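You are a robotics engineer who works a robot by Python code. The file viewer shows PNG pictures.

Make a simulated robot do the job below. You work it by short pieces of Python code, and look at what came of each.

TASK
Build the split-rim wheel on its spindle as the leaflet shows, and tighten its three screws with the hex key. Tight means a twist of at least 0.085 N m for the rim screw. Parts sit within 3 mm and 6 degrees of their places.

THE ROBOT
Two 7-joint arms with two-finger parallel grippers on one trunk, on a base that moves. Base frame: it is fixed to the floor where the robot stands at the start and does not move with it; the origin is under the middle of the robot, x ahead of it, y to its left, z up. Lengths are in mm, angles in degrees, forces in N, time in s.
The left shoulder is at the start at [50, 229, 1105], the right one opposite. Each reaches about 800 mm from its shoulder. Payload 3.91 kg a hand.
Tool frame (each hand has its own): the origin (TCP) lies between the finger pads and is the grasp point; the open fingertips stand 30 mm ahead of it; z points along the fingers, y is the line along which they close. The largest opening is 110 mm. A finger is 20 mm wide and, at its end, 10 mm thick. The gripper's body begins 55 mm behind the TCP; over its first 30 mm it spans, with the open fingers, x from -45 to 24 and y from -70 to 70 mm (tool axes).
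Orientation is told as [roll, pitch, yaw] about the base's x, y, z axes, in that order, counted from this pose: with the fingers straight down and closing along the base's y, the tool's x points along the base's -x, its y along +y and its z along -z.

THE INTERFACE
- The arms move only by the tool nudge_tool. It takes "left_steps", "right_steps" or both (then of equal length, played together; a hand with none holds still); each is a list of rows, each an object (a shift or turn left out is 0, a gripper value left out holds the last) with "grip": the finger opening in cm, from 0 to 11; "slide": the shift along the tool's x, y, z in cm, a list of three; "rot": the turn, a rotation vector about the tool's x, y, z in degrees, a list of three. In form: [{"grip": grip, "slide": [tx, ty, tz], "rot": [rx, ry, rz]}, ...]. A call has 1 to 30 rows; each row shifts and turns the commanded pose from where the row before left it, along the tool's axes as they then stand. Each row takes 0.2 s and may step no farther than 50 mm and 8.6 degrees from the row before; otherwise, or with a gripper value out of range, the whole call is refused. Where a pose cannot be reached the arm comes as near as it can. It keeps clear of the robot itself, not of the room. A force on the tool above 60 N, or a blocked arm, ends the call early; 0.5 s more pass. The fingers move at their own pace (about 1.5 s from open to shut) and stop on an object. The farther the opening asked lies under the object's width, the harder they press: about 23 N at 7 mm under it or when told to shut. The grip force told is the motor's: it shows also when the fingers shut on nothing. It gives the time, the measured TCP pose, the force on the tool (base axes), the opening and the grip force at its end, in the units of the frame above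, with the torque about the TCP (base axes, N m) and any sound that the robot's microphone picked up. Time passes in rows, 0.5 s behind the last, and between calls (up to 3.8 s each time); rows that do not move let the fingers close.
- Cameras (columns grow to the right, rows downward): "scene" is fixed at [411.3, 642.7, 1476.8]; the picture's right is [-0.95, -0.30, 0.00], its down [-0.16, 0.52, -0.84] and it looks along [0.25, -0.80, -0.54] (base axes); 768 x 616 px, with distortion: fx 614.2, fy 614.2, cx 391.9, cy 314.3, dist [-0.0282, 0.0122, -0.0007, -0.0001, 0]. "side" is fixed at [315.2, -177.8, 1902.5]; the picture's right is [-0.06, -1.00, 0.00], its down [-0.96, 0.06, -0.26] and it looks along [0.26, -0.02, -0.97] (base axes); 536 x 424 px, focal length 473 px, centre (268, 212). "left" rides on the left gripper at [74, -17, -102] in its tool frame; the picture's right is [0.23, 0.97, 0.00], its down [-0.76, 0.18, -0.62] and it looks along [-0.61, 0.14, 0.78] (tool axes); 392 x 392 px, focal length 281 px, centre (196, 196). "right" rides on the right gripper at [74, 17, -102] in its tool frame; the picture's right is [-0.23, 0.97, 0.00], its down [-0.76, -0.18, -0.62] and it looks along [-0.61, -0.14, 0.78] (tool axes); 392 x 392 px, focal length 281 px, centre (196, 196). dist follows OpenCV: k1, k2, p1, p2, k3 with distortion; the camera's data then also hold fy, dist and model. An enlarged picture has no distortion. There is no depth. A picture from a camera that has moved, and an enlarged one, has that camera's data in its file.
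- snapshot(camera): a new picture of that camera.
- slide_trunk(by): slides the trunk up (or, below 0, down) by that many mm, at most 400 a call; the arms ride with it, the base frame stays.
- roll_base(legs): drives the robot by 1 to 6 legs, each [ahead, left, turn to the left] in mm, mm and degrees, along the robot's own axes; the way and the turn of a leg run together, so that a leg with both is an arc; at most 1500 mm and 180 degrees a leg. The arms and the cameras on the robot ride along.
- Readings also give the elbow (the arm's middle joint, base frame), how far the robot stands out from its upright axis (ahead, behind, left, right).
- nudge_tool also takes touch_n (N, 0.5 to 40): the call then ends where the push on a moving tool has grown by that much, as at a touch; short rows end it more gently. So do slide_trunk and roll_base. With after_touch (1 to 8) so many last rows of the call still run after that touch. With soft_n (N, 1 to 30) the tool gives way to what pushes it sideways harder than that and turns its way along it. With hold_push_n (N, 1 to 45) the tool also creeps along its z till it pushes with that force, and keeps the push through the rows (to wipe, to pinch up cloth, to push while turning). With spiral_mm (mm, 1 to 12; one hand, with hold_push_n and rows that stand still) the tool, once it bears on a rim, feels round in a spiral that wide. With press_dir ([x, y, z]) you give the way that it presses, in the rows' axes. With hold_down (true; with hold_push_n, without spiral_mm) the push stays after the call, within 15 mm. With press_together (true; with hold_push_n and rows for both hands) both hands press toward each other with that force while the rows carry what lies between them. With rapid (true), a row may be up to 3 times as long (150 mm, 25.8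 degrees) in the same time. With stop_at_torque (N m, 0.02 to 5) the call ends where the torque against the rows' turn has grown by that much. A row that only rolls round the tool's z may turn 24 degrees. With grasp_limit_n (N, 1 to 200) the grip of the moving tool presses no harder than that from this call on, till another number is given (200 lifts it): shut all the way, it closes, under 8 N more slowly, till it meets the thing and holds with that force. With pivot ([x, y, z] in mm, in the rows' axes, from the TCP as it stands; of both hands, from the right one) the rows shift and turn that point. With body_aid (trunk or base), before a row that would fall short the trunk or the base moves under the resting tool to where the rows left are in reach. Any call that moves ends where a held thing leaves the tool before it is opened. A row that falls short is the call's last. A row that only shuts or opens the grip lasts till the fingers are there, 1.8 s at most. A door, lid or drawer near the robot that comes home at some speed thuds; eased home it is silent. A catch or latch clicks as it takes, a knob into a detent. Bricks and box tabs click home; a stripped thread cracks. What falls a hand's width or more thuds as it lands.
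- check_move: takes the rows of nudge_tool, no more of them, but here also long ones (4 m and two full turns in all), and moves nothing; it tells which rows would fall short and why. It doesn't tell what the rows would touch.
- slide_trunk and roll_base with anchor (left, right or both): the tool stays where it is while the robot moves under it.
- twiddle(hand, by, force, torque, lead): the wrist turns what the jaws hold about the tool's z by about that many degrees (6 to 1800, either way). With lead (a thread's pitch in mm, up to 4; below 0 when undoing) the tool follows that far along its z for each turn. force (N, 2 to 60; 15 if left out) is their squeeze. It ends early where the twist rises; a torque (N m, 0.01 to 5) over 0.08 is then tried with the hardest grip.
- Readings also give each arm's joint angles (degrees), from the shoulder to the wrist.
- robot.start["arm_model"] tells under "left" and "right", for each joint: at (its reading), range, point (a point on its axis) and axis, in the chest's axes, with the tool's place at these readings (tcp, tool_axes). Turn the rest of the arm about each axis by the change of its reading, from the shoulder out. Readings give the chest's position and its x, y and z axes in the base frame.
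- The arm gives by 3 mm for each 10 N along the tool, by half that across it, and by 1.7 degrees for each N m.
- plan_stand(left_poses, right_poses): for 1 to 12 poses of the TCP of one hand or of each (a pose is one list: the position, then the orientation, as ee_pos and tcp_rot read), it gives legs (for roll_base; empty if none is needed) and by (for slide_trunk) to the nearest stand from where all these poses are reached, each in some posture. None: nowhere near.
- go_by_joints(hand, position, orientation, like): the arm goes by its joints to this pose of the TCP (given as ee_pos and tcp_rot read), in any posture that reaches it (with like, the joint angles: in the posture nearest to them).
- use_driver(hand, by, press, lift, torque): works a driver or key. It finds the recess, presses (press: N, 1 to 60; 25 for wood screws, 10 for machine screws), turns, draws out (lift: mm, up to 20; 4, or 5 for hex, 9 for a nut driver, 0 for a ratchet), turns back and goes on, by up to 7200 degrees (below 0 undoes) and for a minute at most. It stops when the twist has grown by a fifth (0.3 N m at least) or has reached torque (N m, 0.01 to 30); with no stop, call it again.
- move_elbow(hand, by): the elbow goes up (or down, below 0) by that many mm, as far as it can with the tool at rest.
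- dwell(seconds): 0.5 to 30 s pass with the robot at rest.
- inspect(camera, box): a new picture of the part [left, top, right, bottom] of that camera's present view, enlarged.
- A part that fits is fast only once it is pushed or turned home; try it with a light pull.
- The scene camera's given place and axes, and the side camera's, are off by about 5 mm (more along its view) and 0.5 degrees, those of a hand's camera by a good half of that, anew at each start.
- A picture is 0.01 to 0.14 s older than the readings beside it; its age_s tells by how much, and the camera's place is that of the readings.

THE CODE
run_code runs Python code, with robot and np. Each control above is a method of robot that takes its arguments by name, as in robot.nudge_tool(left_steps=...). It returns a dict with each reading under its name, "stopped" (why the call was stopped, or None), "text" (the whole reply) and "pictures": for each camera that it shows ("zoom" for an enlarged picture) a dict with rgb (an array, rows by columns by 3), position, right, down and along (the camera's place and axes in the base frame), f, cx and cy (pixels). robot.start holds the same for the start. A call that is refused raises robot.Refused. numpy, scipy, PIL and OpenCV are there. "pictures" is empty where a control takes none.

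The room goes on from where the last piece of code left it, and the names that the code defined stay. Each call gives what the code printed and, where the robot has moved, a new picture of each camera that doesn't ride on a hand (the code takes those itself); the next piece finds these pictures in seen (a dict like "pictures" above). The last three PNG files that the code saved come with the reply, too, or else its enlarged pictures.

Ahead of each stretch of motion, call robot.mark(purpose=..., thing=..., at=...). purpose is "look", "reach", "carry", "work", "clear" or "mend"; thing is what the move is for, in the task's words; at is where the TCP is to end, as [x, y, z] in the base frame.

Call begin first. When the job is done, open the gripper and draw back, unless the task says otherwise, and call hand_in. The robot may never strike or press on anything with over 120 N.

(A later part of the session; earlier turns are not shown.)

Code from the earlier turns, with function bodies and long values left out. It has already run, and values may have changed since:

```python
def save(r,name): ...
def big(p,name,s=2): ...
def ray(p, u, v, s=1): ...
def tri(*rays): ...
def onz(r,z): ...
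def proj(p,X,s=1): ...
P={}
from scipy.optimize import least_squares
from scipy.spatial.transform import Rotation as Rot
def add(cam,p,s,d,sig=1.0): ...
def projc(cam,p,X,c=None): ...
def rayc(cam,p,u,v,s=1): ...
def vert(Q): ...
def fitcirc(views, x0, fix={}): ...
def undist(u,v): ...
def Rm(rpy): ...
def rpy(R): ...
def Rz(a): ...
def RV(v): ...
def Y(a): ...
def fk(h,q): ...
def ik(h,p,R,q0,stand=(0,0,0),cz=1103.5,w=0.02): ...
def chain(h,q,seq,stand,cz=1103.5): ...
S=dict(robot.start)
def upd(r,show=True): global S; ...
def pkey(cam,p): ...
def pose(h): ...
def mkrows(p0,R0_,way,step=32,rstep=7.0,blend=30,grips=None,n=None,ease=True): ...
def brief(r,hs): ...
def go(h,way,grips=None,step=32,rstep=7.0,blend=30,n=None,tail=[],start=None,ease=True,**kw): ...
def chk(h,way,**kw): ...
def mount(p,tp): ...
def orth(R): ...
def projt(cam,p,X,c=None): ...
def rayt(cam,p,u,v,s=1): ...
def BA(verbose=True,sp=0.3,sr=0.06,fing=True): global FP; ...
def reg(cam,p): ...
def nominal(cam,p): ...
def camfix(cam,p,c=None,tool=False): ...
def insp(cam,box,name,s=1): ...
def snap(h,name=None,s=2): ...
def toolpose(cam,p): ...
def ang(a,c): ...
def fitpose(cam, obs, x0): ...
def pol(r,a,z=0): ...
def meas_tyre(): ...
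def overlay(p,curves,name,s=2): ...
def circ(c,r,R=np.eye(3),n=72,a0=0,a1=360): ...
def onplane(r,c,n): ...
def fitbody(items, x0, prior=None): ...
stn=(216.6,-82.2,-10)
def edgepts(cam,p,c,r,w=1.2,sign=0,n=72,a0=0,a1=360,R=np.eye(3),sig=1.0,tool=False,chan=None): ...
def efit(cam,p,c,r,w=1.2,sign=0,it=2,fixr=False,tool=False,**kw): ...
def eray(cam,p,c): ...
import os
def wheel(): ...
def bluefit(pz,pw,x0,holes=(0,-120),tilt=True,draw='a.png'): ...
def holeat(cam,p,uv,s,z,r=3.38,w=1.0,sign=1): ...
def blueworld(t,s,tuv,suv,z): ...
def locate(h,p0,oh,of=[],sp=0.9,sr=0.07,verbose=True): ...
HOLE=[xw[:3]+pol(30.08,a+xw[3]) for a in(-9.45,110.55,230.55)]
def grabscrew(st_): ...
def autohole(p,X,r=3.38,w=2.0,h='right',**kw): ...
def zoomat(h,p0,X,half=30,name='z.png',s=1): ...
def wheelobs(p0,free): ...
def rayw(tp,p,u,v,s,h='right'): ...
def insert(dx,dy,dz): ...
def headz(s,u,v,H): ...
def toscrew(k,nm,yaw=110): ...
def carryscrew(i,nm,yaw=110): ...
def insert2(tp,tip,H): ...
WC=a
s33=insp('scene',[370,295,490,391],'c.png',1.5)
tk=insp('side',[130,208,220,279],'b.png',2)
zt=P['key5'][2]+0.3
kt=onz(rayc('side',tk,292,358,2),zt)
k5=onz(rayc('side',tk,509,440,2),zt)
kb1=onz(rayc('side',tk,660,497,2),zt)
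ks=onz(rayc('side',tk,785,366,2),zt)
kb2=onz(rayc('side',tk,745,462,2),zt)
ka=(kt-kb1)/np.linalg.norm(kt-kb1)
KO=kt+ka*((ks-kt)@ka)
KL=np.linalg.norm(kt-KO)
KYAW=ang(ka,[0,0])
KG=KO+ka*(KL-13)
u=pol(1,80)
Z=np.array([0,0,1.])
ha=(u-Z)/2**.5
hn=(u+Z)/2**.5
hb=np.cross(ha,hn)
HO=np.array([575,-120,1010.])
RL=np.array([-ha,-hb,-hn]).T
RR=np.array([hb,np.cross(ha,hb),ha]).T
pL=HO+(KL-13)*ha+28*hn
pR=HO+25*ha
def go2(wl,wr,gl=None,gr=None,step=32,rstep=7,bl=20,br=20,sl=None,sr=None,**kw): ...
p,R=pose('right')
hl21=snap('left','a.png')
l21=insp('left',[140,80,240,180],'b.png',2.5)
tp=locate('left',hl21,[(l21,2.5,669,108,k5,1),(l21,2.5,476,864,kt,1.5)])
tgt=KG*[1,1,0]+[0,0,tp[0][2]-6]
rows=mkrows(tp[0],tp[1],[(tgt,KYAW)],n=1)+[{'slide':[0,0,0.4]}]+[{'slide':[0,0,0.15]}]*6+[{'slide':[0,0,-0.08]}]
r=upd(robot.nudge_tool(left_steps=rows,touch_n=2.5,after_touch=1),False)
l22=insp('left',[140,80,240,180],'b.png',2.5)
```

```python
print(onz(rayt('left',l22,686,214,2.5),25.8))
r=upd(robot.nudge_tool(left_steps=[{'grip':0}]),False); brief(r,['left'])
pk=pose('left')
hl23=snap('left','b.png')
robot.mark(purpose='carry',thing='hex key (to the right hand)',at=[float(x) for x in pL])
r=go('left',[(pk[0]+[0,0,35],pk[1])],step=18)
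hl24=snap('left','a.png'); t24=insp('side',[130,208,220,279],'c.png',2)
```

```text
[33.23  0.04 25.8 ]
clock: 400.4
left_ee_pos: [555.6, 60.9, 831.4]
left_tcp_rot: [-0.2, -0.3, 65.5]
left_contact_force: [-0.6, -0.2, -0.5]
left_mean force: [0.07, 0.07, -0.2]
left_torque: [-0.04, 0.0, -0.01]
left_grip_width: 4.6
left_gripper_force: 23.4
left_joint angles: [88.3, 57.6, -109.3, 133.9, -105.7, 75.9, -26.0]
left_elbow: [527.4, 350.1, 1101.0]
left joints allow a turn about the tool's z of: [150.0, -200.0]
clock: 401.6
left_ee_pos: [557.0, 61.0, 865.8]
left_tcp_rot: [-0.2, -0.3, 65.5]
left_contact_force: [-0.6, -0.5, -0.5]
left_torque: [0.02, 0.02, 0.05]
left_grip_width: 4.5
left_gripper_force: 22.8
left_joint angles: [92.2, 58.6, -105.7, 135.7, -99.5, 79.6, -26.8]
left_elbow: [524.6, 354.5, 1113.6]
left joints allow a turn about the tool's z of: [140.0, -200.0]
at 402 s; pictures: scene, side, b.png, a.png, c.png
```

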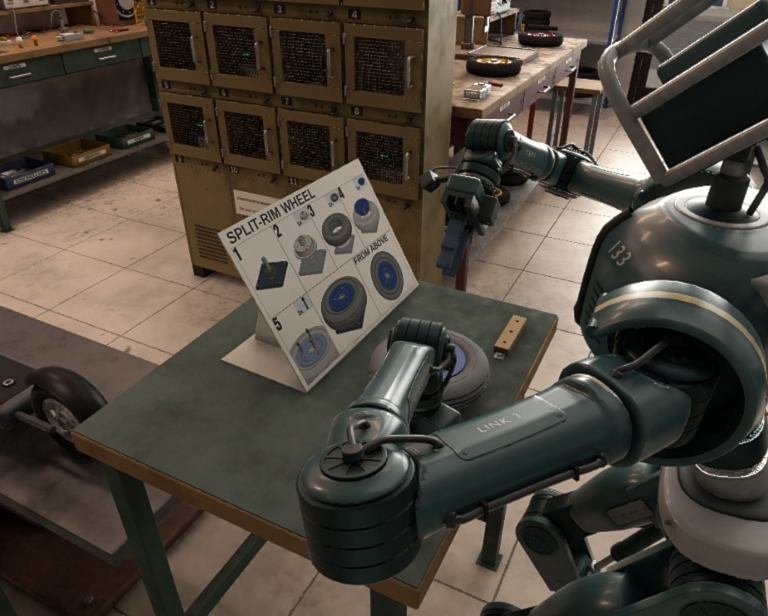

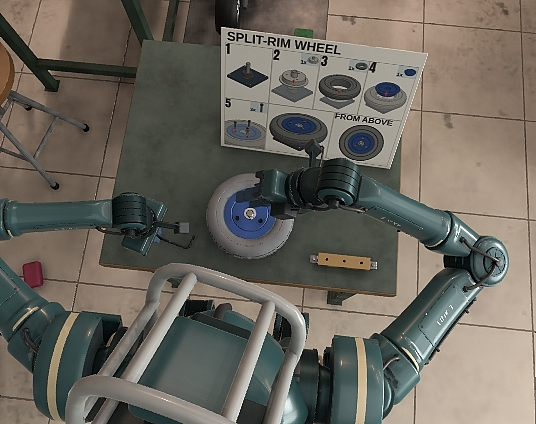

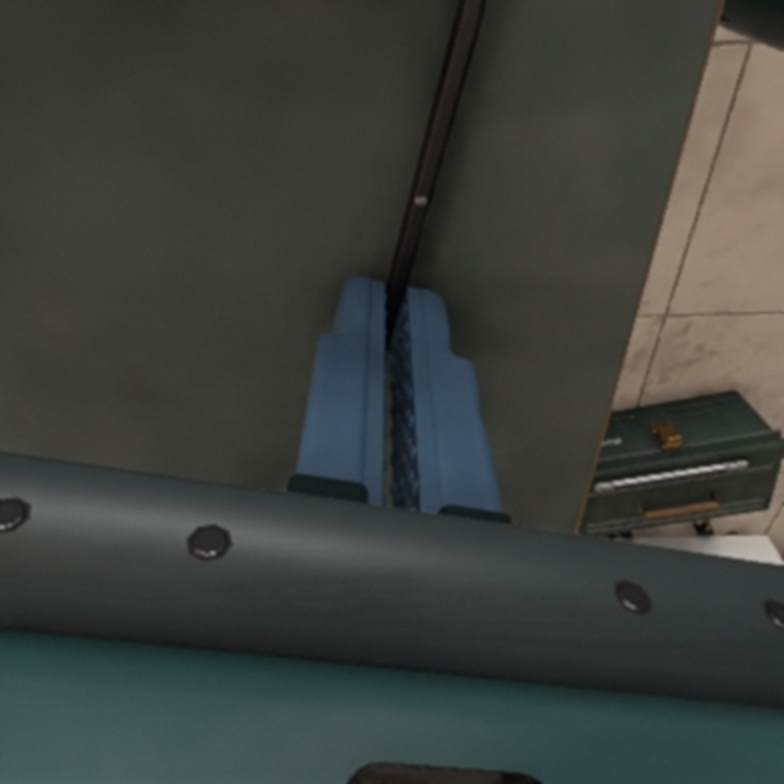

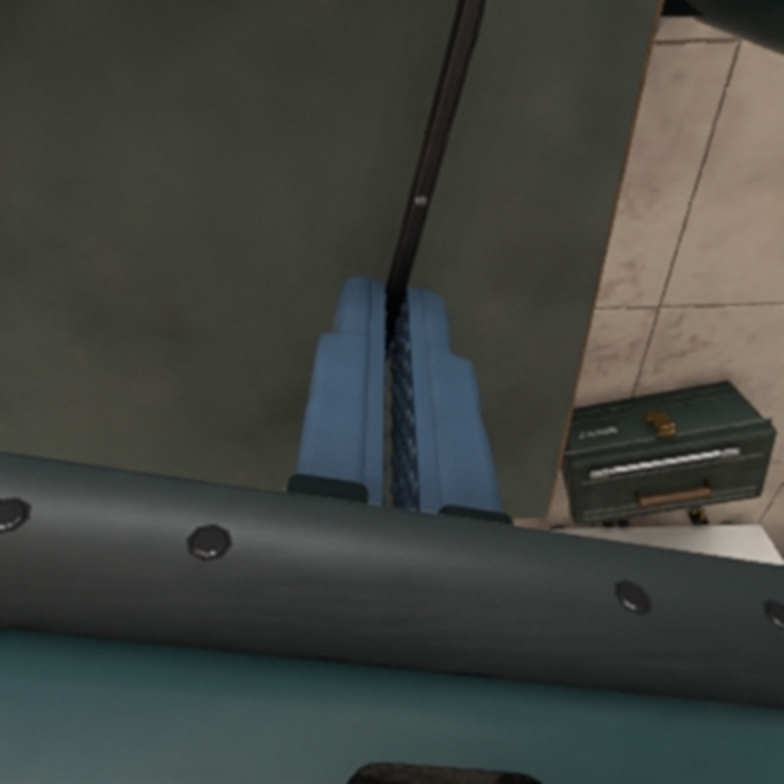

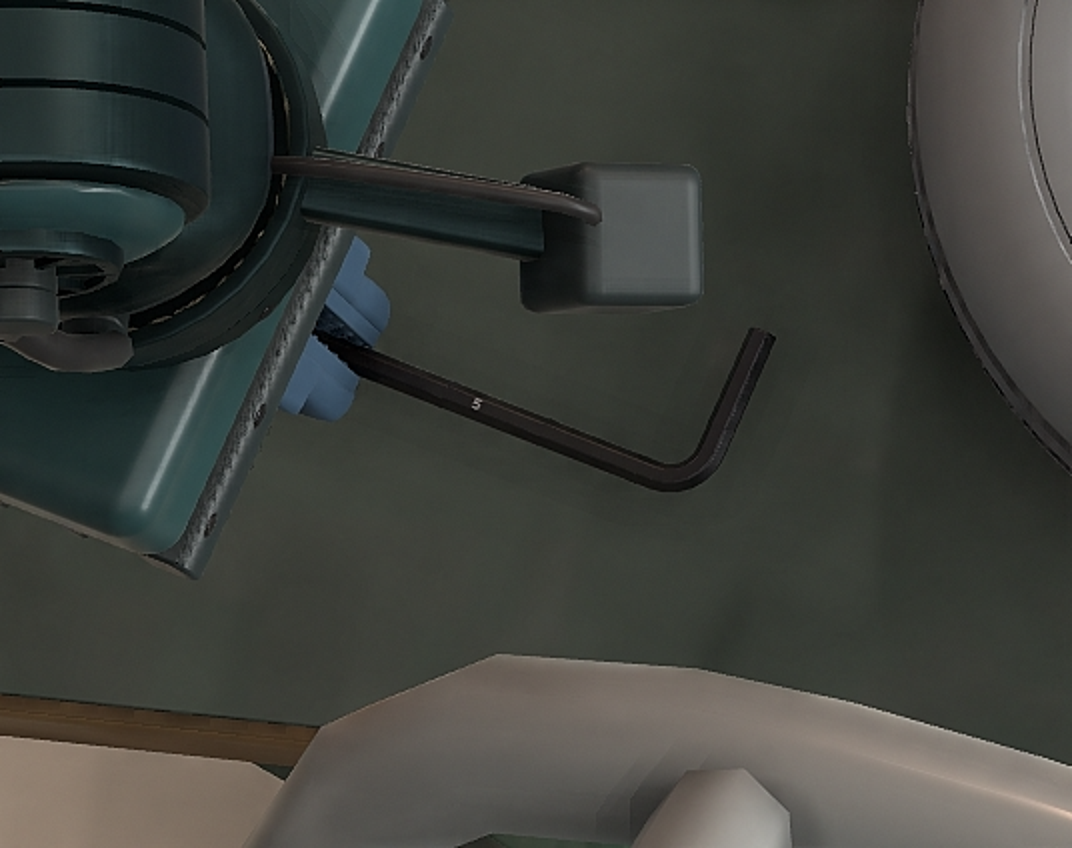

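```python
p,R=pose('left')
r=go('left',[(p+[4,-5,45],R),(pL,RL)],step=28,blend=25)
hr25=snap('right','a.png'); hl25=snap('left','b.png'); t25=insp('side',[175,140,305,243],'c.png',2)
```

```text
clock: 404.0
left_ee_pos: [586.2, -47.5, 974.2]
left_tcp_rot: [0.1, 44.9, 79.9]
left_contact_force: [1.0, 0.1, 0.0]
left_torque: [0.02, -0.02, 0.04]
left_grip_width: 4.5
left_gripper_force: 23.3
left_joint angles: [86.6, 62.5, -86.6, 126.7, -67.8, 51.8, -33.9]
left_elbow: [507.8, 368.6, 1104.0]
left joints allow a turn about the tool's z of: [140.0, -240.0]
at 404 s; pictures: scene, side, a.png, b.png, c.png
```

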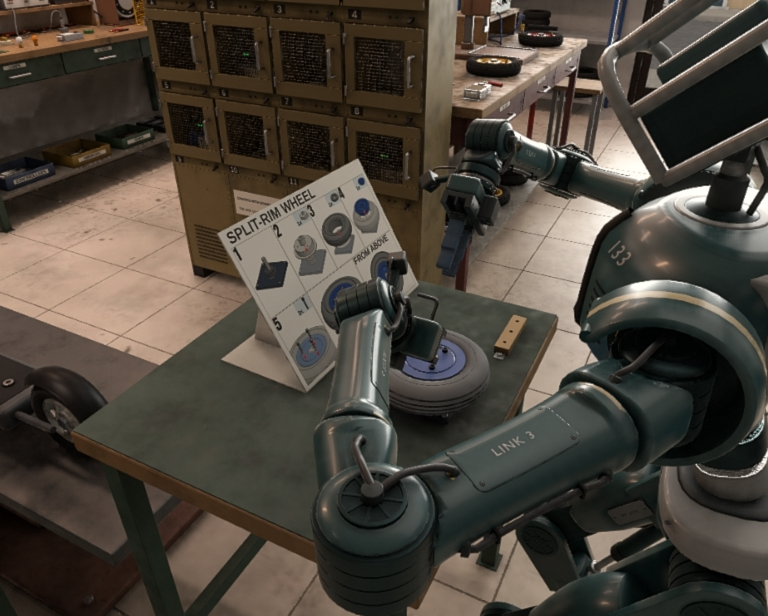

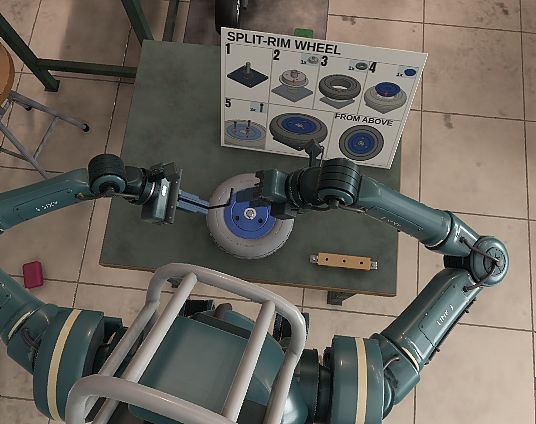

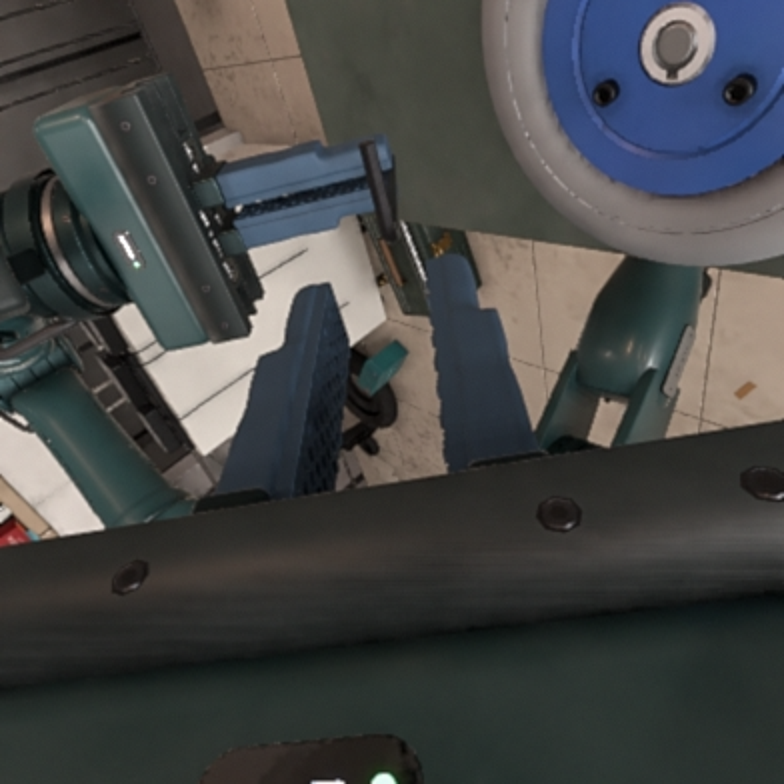

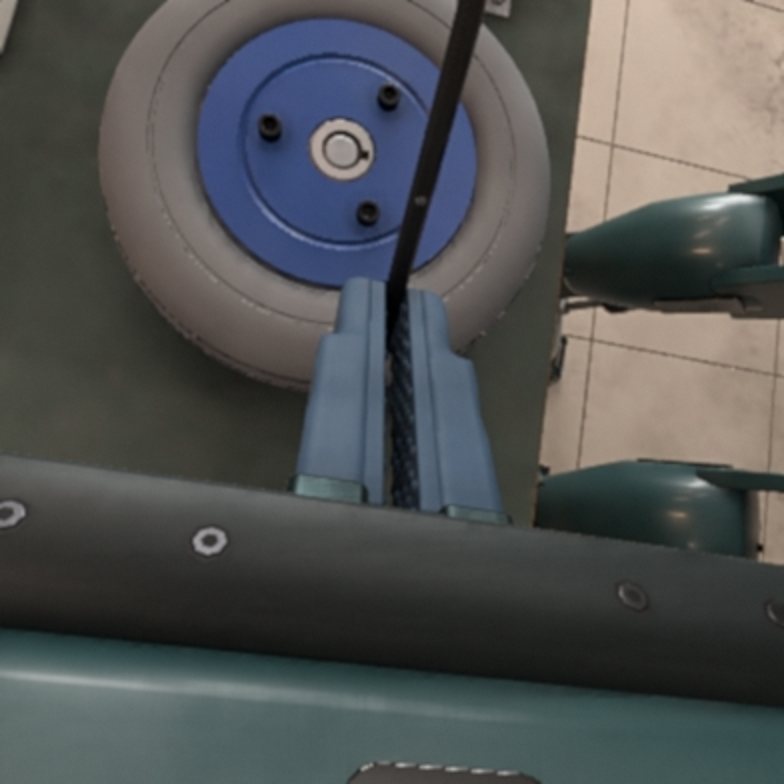

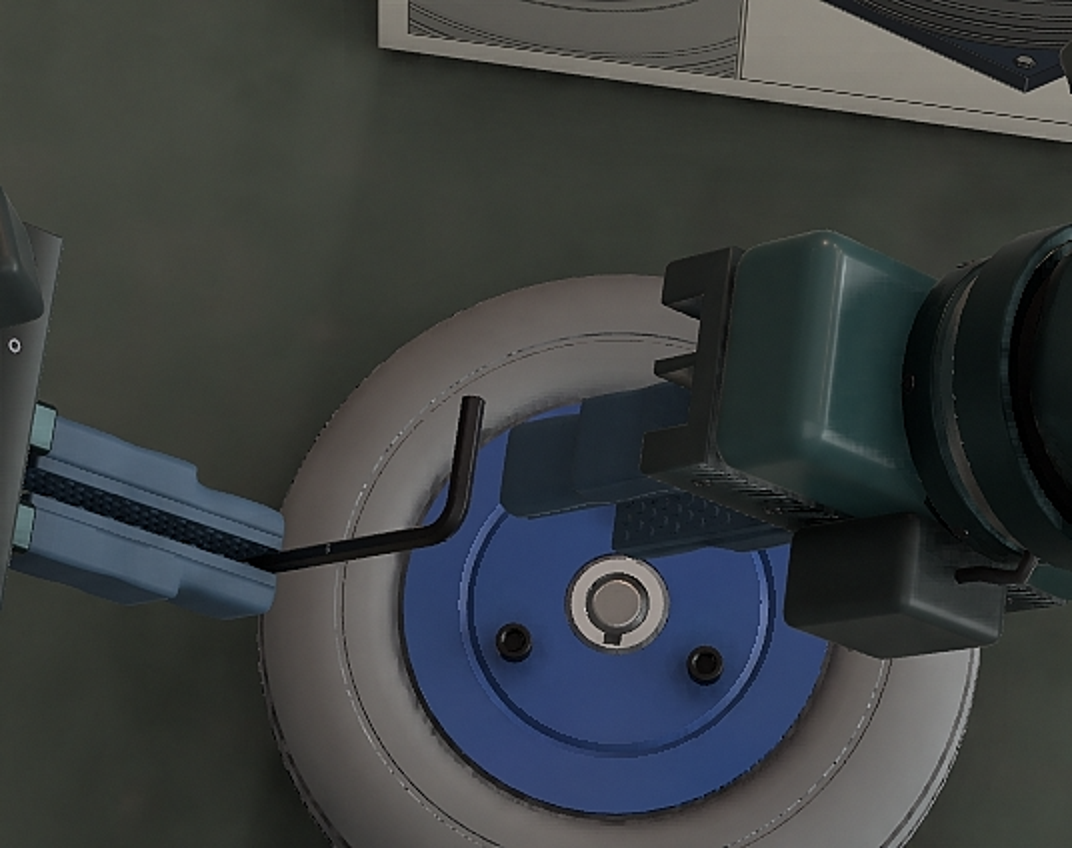

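```python
s40=insp('scene',[390,240,490,320],'a.png',1.5)
t40=insp('side',[195,160,285,231],'b.png',2)
r40=insp('right',[160,60,230,130],'c.png',2.5)
```

```text
at 404 s; pictures: a.png, b.png, c.png
```

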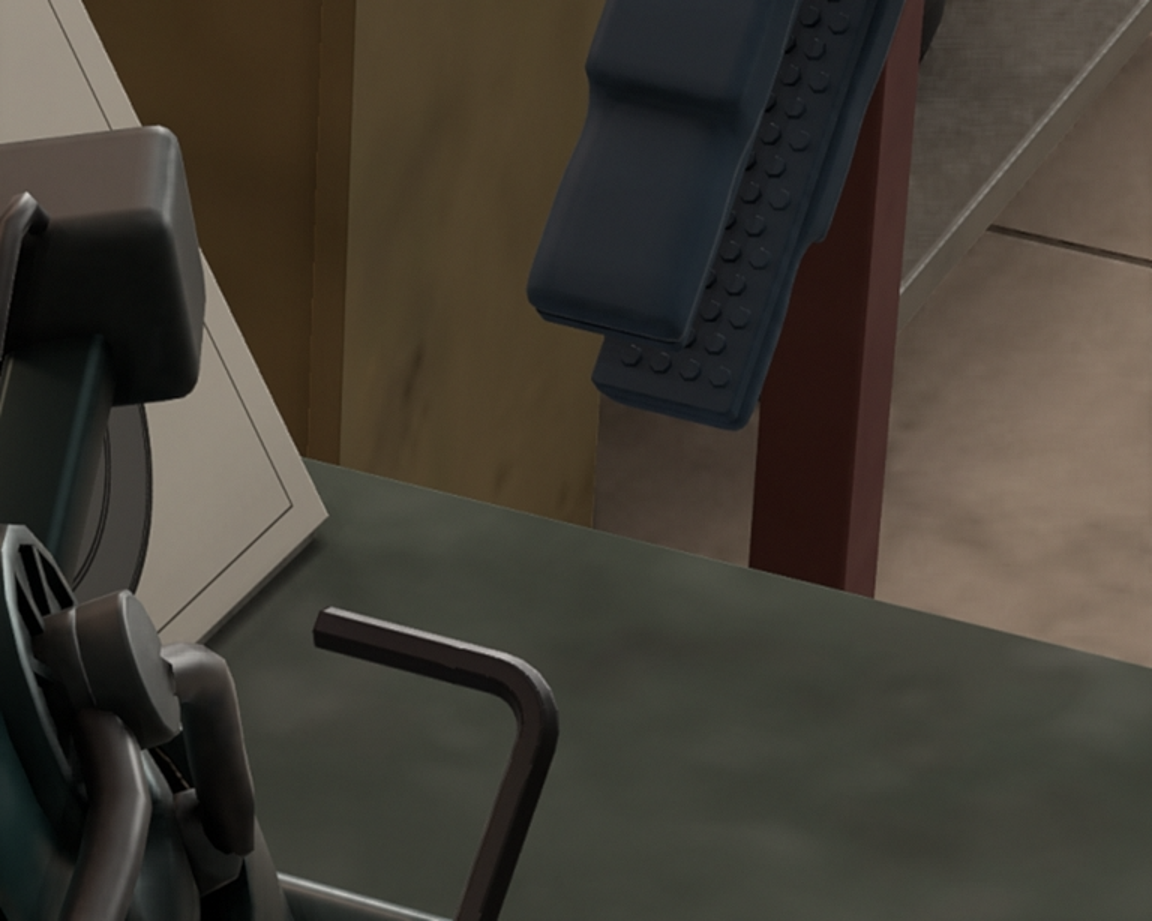

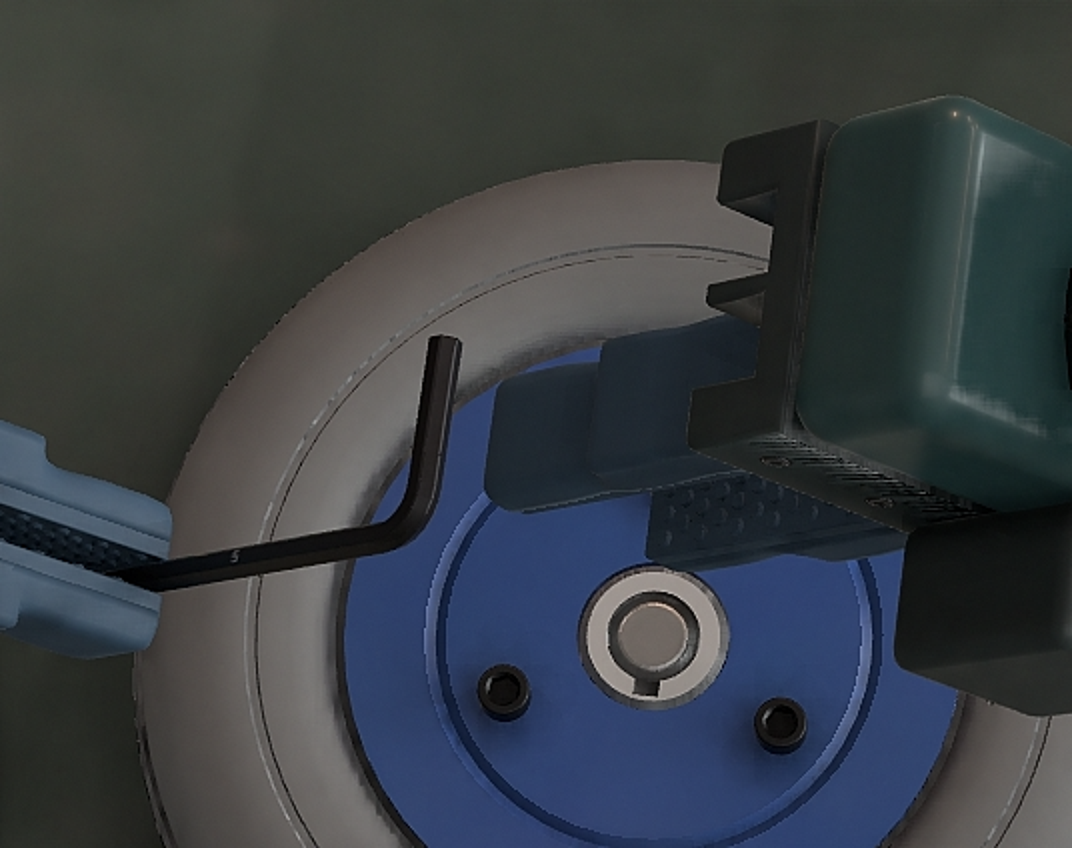

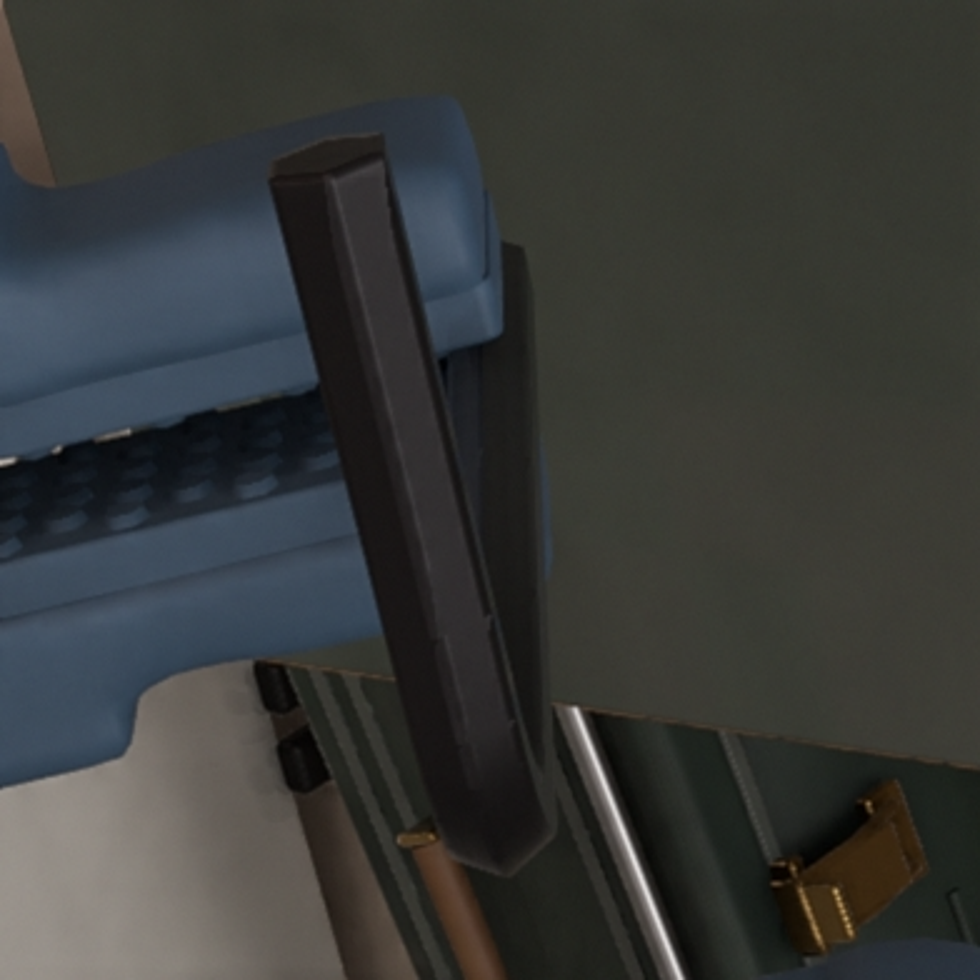

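```python
WC=efit('side',t40,WC,8.75,sign=1,w=1.2,it=3)[0]; print('bore',WC)
HZ=882.4
HD=[None,None,None]
for i,uv in((1,(503,689)),(2,(780,723))):
    HD[i]=onz(rayc('side',t40,*uv,2),HZ)
HD[0]=3*WC*[1,1,0]-HD[1]-HD[2]; HD[0][2]=HZ; print(HD,[ang(h,WC) for h in HD])
g=S['right_grip_width']
oh=wheelobs(hr25,[])
tpR=locate('right',hr25,oh,[('scene',s40,1.5,593,381,[9.76,g/2+.9,30],1.5),('scene',s40,1.5,741,416,[-9.76,g/2+.9,30],1.5),('side',t40,2,646,557,[-9.76,g/2+.9,30],1.0)])
def linedist(ry,o,d):
    n=np.cross(ry[1],d); return (ry[0]-o)@n/np.linalg.norm(n)
def fitkey(longs,shorts,stips,ltips,O0,R0_,extra=None):
    def fr(x): return x[:3],RV(x[3:])@R0_   # columns a,b,n
    def f(x):
        O,K=fr(x); r=[linedist(ry,O,K[:,0]) for ry in longs]+[linedist(ry,O,K[:,1]) for ry in shorts]
        for ry in stips: r+=list(np.cross(O+32.9*K[:,1]-ry[0],ry[1]))
        for ry in ltips: r+=list(np.cross(O+KL*K[:,0]-ry[0],ry[1]))
        if extra: r+=list(extra(O,K))
        return np.array(r+list(x[3:]*0.01))
    q=least_squares(f,np.r_[O0,0,0,0]); print('key res',q.fun[:-3]); return fr(q.x)
sc_=lambda u,v: rayc('scene',s40,u,v,1.5); sd_=lambda u,v: rayc('side',t40,u,v,2); rr_=lambda u,v: rayw(tpR,r40,u,v,2.5)
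O,K=fitkey([sc_(518,800),sc_(483,900),sd_(300,551),sd_(200,570.5)],[sc_(400,646.5),sc_(460,662),sd_(433.5,450),rr_(409,500)],[sc_(320,628),sd_(445,341),rr_(328,158)],[],HO,np.array([ha,hb,hn]).T,
  extra=lambda O,K: np.cross(O+(KL-46.8)*K[:,0]+2.5*K[:,2]-sd_(234,556)[0],sd_(234,556)[1]))
print(O,tpR[1].T@(O-tpR[0])); print(tpR[1].T@K*57.3)
tpL=toolpose('left',hl25); print('in left',tpL[1].T@(O-tpL[0])); print(tpL[1].T@K*57.3)
big(s40,'a.png',0.3)
```

```text
bore [ 588.12 -155.35  876.26]
[array([ 618.06, -160.9 ,  882.4 ]), array([ 578.02, -127.08,  882.4 ]), array([ 568.29, -178.08,  882.4 ])] [np.float64(-10.500501443100989), np.float64(109.6646013248759), np.float64(-131.11799623539426)]
  bore [-0.28 -0.44  0.  ] 8.78 0.01
shift [ 0.05  0.31 -0.07  0.04 -0.06  0.01] res [-0.3  -0.31  0.94 -0.13 -3.51 -0.69 -0.49  1.52]
key res [-0.04  0.07  0.11 -0.18  0.    0.01  0.37 -0.25  0.25 -0.12  0.3   0.1
  0.2   0.05 -0.01  0.19  0.24 -0.04 -0.26 -0.04]
[ 572.72 -121.25 1009.39] [-2.7   1.25 73.44]
[[ -0.28  57.3   -0.45]
 [ -1.17  -0.46 -57.29]
 [ 57.29   0.27  -1.17]]
in left [78.23  0.22 28.45]
[[-57.29  -0.19   0.82]
 [  0.2  -57.3    0.56]
 [ -0.82  -0.57 -57.29]]
at 404 s; pictures: a.png
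```

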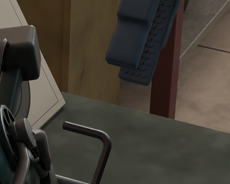

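```python
Rt=np.array([K[:,1],-K[:,2],K[:,0]]).T; pt=O+25*K[:,0]
robot.mark(purpose='reach',thing='hex key (from the left hand)',at=[float(x) for x in pt])
r=go('right',[(pt-65*K[:,0],Rt),(pt,Rt)],start=tpR,step=22,blend=10,grips=[(0.3,18)])
hr26=snap('right'); r41=insp('right',[140,90,260,210],'a.png',2.5); l41=insp('left',[150,0,290,140],'b.png',2.5); t41=insp('side',[185,165,275,236],'c.png',2); s41=insp('scene',[385,270,485,350],'d.png',1.5); os.remove('d.png')
```

```text
clock: 405.7
right_ee_pos: [576.2, -104.5, 990.9]
right_tcp_rot: [-45.6, 0.0, 170.5]
right_contact_force: [-0.1, 1.0, 0.4]
right_torque: [-0.01, 0.0, 0.02]
right_grip_width: 18.0
right_gripper_force: 0.1
right_joint angles: [73.4, 31.8, -68.2, 120.1, -91.5, 62.6, 83.9]
right_elbow: [457.0, -508.0, 1033.1]
right joints allow a turn about the tool's z of: [90.0, -250.0]
at 406 s; pictures: scene, side, a.png, b.png, c.png
```

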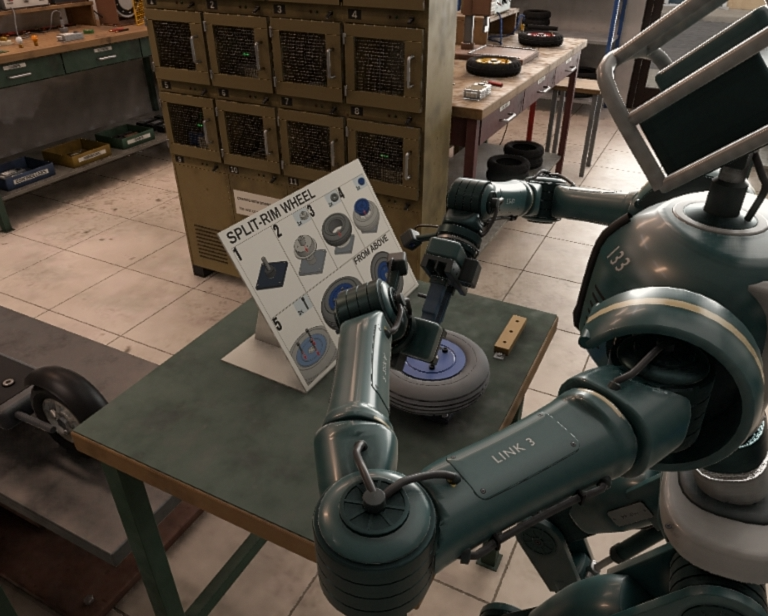

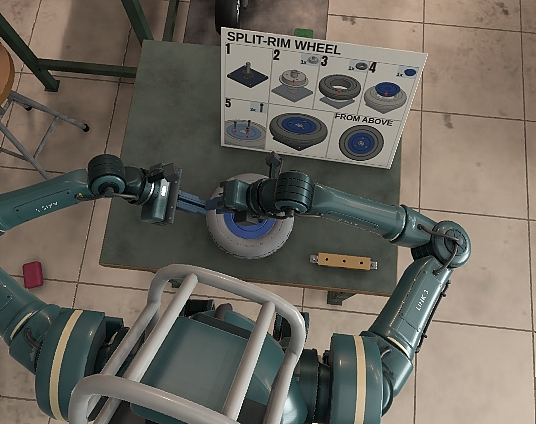

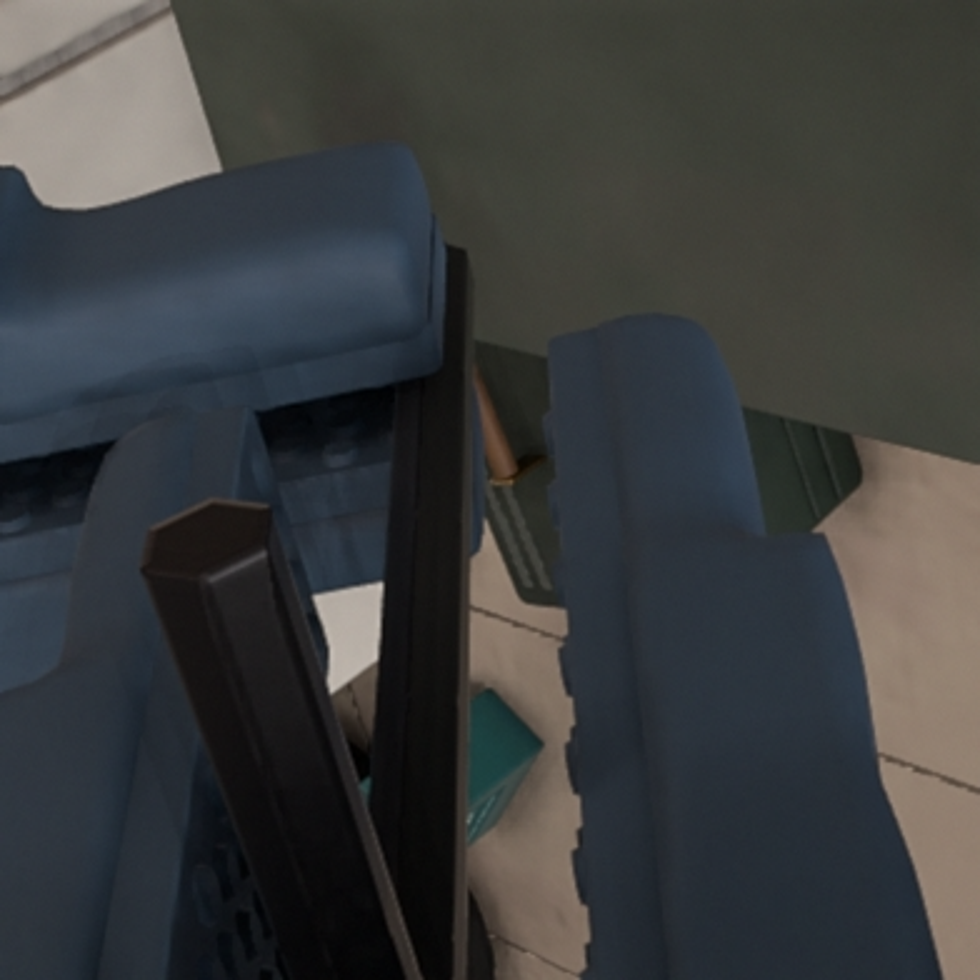

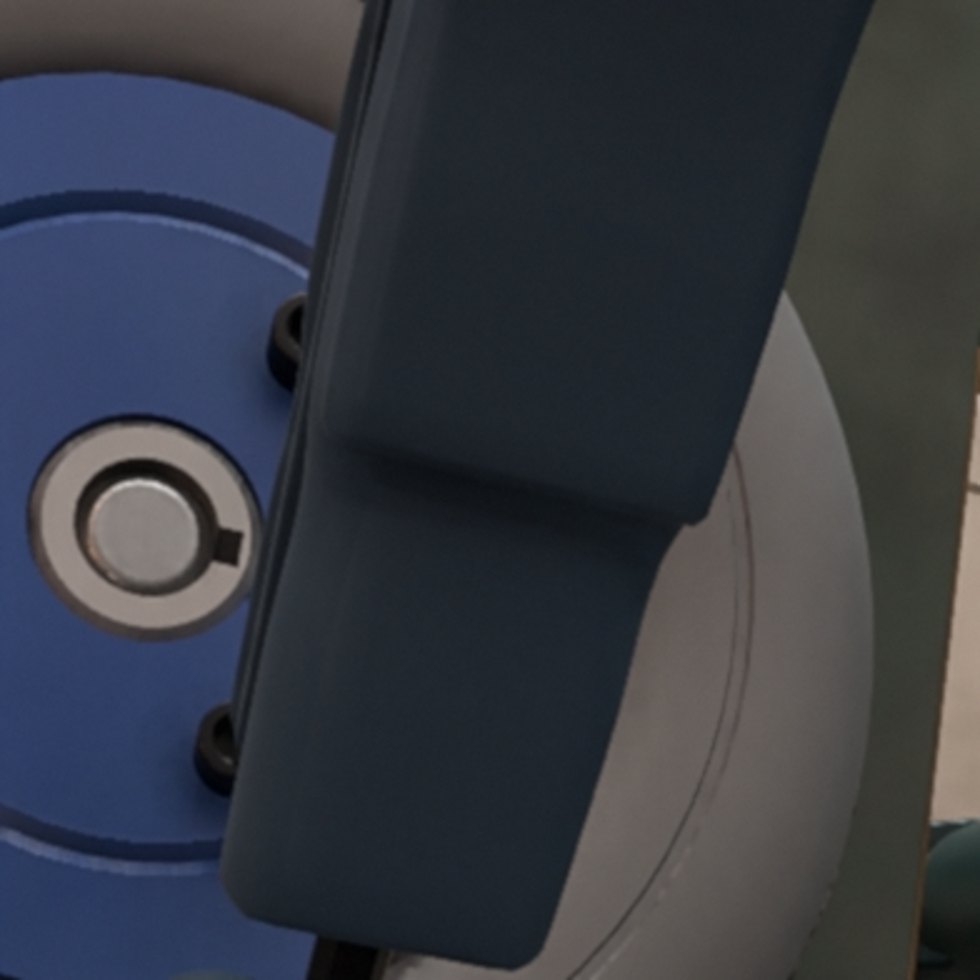

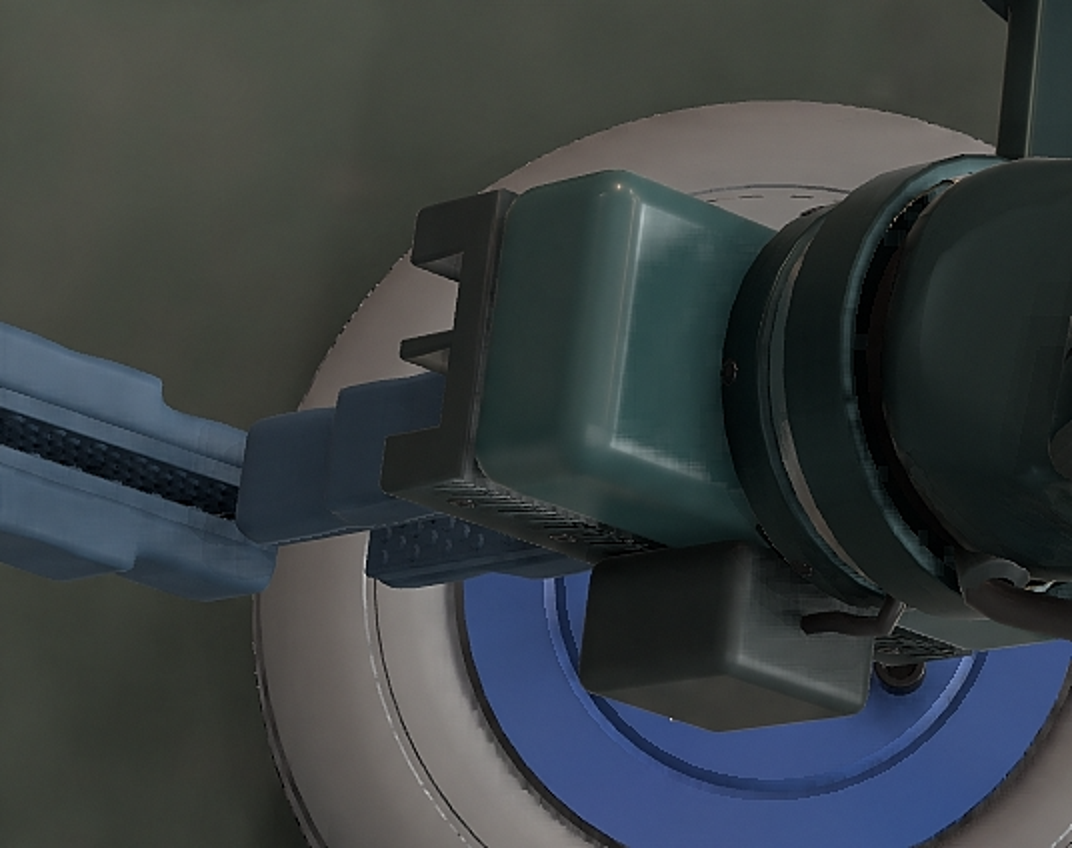

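```python
rt_=lambda u,v: rayt('right',r41,u,v,2.5)
K0=np.array([[0,0,1],[1,0,0],[0,-1,0.]]).T
tpR2=locate('right',hr26,[],[('side',t41,2,366,574,[-9.76,9+.9,30],0.7)])
print('by map',tpR2[1].T@(O-tpR2[0])); print(tpR2[1].T@K*57.3)
Kp=tpR2[1].T@K; Op=tpR2[1].T@(O-tpR2[0])
O2,K2=fitkey([rt_(426,600),rt_(432.5,450)],[rt_(320,900)],[rt_(208,540)],[],Op,Kp,extra=lambda O,K: list(Rot.from_matrix(K@Kp.T).as_rotvec(degrees=True)*1.0)+list((O-Op)*0.1))
print(O2); print(K2*57.3)
def hexpts(O,K,leg,t): 
    ax=K[:,leg]; e1=K[:,1-leg]; e2=K[:,2]
    return np.array([O+t*ax+2.887*(np.cos(a)*e1+np.sin(a)*e2) for a in np.radians(np.arange(0,360,60))])
overlay(r41,[projt('right',r41,hexpts(O2,K2,0,KL)),projt('right',r41,hexpts(O2,K2,1,32.9)),projt('right',r41,hexpts(O2,K2,0,50))],'a.png',2.5)
# right finger edges as the left camera sees them
tl=toolpose('left',hl25); 
Ol=tl[1].T@(O-tl[0]); Kl=tl[1].T@K
def r2l(X): return Ol+Kl@(K2.T@(np.array(X)-O2))
overlay(l41,[projt('left',l41,np.array([r2l([9.76,-9.9,z]) for z in range(-10,31,4)])),projt('left',l41,np.array([r2l([-10,-16,z]) for z in range(10,31,2)])),projt('left',l41,np.array([r2l([s,0,z]) for z in range(25,40,1) for s in(-2.89,2.89)]))],'b.png',2.5)
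```

```text
shift [ 0.62  0.16  0.18  0.   -0.   -0.  ] res [0.06 0.19]
by map [ -1.08  -0.42 -25.56]
[[  0.14  57.3   -0.14]
 [ -0.3   -0.14 -57.3 ]
 [ 57.3   -0.14  -0.3 ]]
key res [ 0.01  0.29 -0.44 -0.14  0.11 -0.05 -0.32 -0.1  -0.03  0.11  0.   -0.3 ]
[  0.    -0.42 -28.6 ]
[[  0.04  57.3   -0.17]
 [  0.02  -0.17 -57.3 ]
 [ 57.3   -0.04   0.02]]
at 406 s; pictures: a.png, b.png
```

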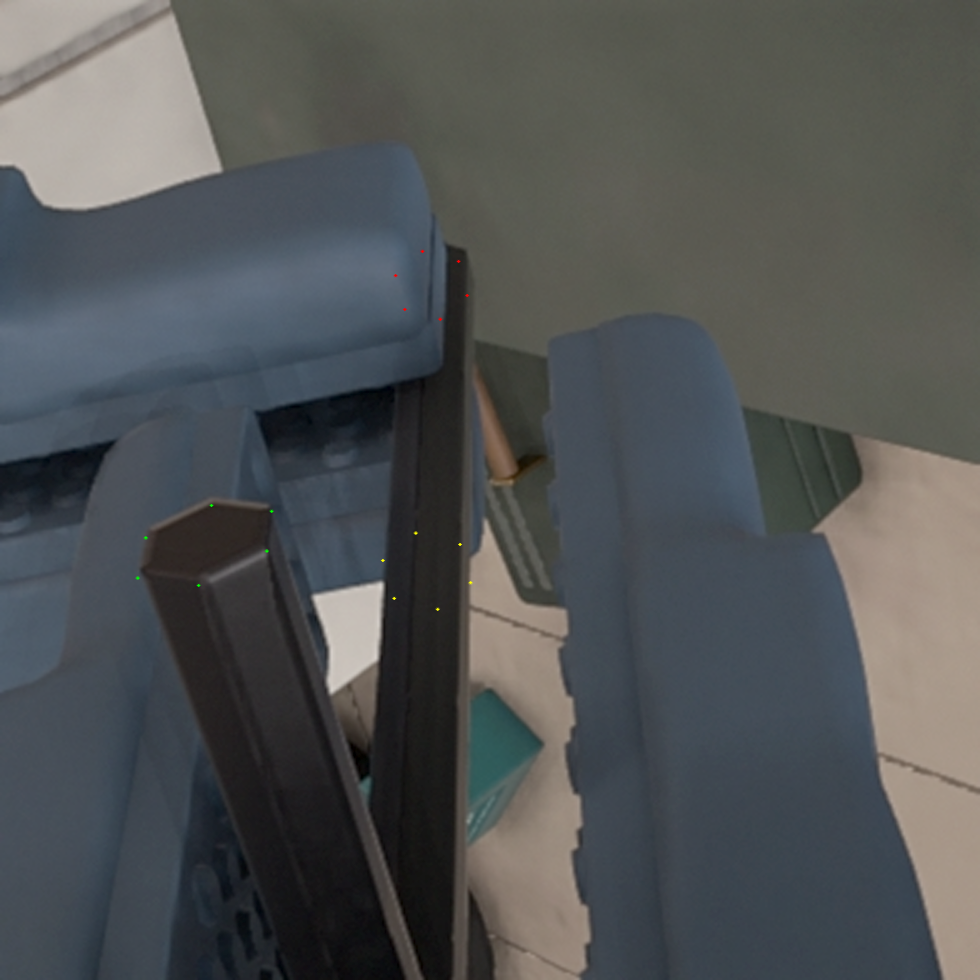

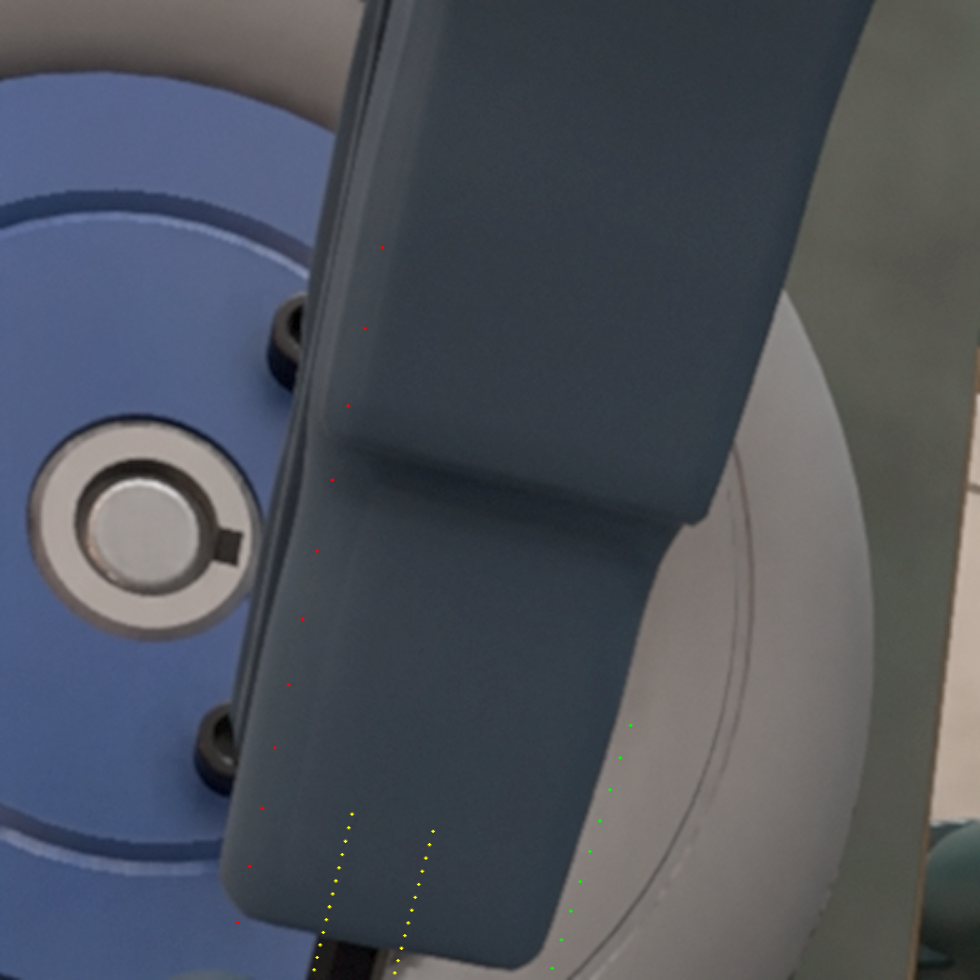

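```python
r=upd(robot.nudge_tool(right_steps=[{'slide':[-0.05,-0.04,0]},{'grip':0}],grasp_limit_n=200),False); brief(r,['left_con','left_tor','left_grip','right_ee','right_con','right_tor','right_grip'])
r42=insp('right',[140,90,260,210],'a.png',2.5); l42=insp('left',[150,60,250,160],'b.png',2.5)
```

```text
clock: 406.6
left_contact_force: [0.1, 2.0, -0.2]
left_torque: [0.03, -0.01, -0.02]
left_grip_width: 4.5
left_gripper_force: 22.5
right_ee_pos: [578.0, -104.7, 992.9]
right_contact_force: [0.3, -1.3, -0.4]
right_torque: [-0.05, 0.03, 0.0]
right_grip_width: 4.4
right_gripper_force: 23.0
right joints allow a turn about the tool's z of: [90.0, -250.0]
at 407 s; pictures: scene, side, a.png, b.png
```

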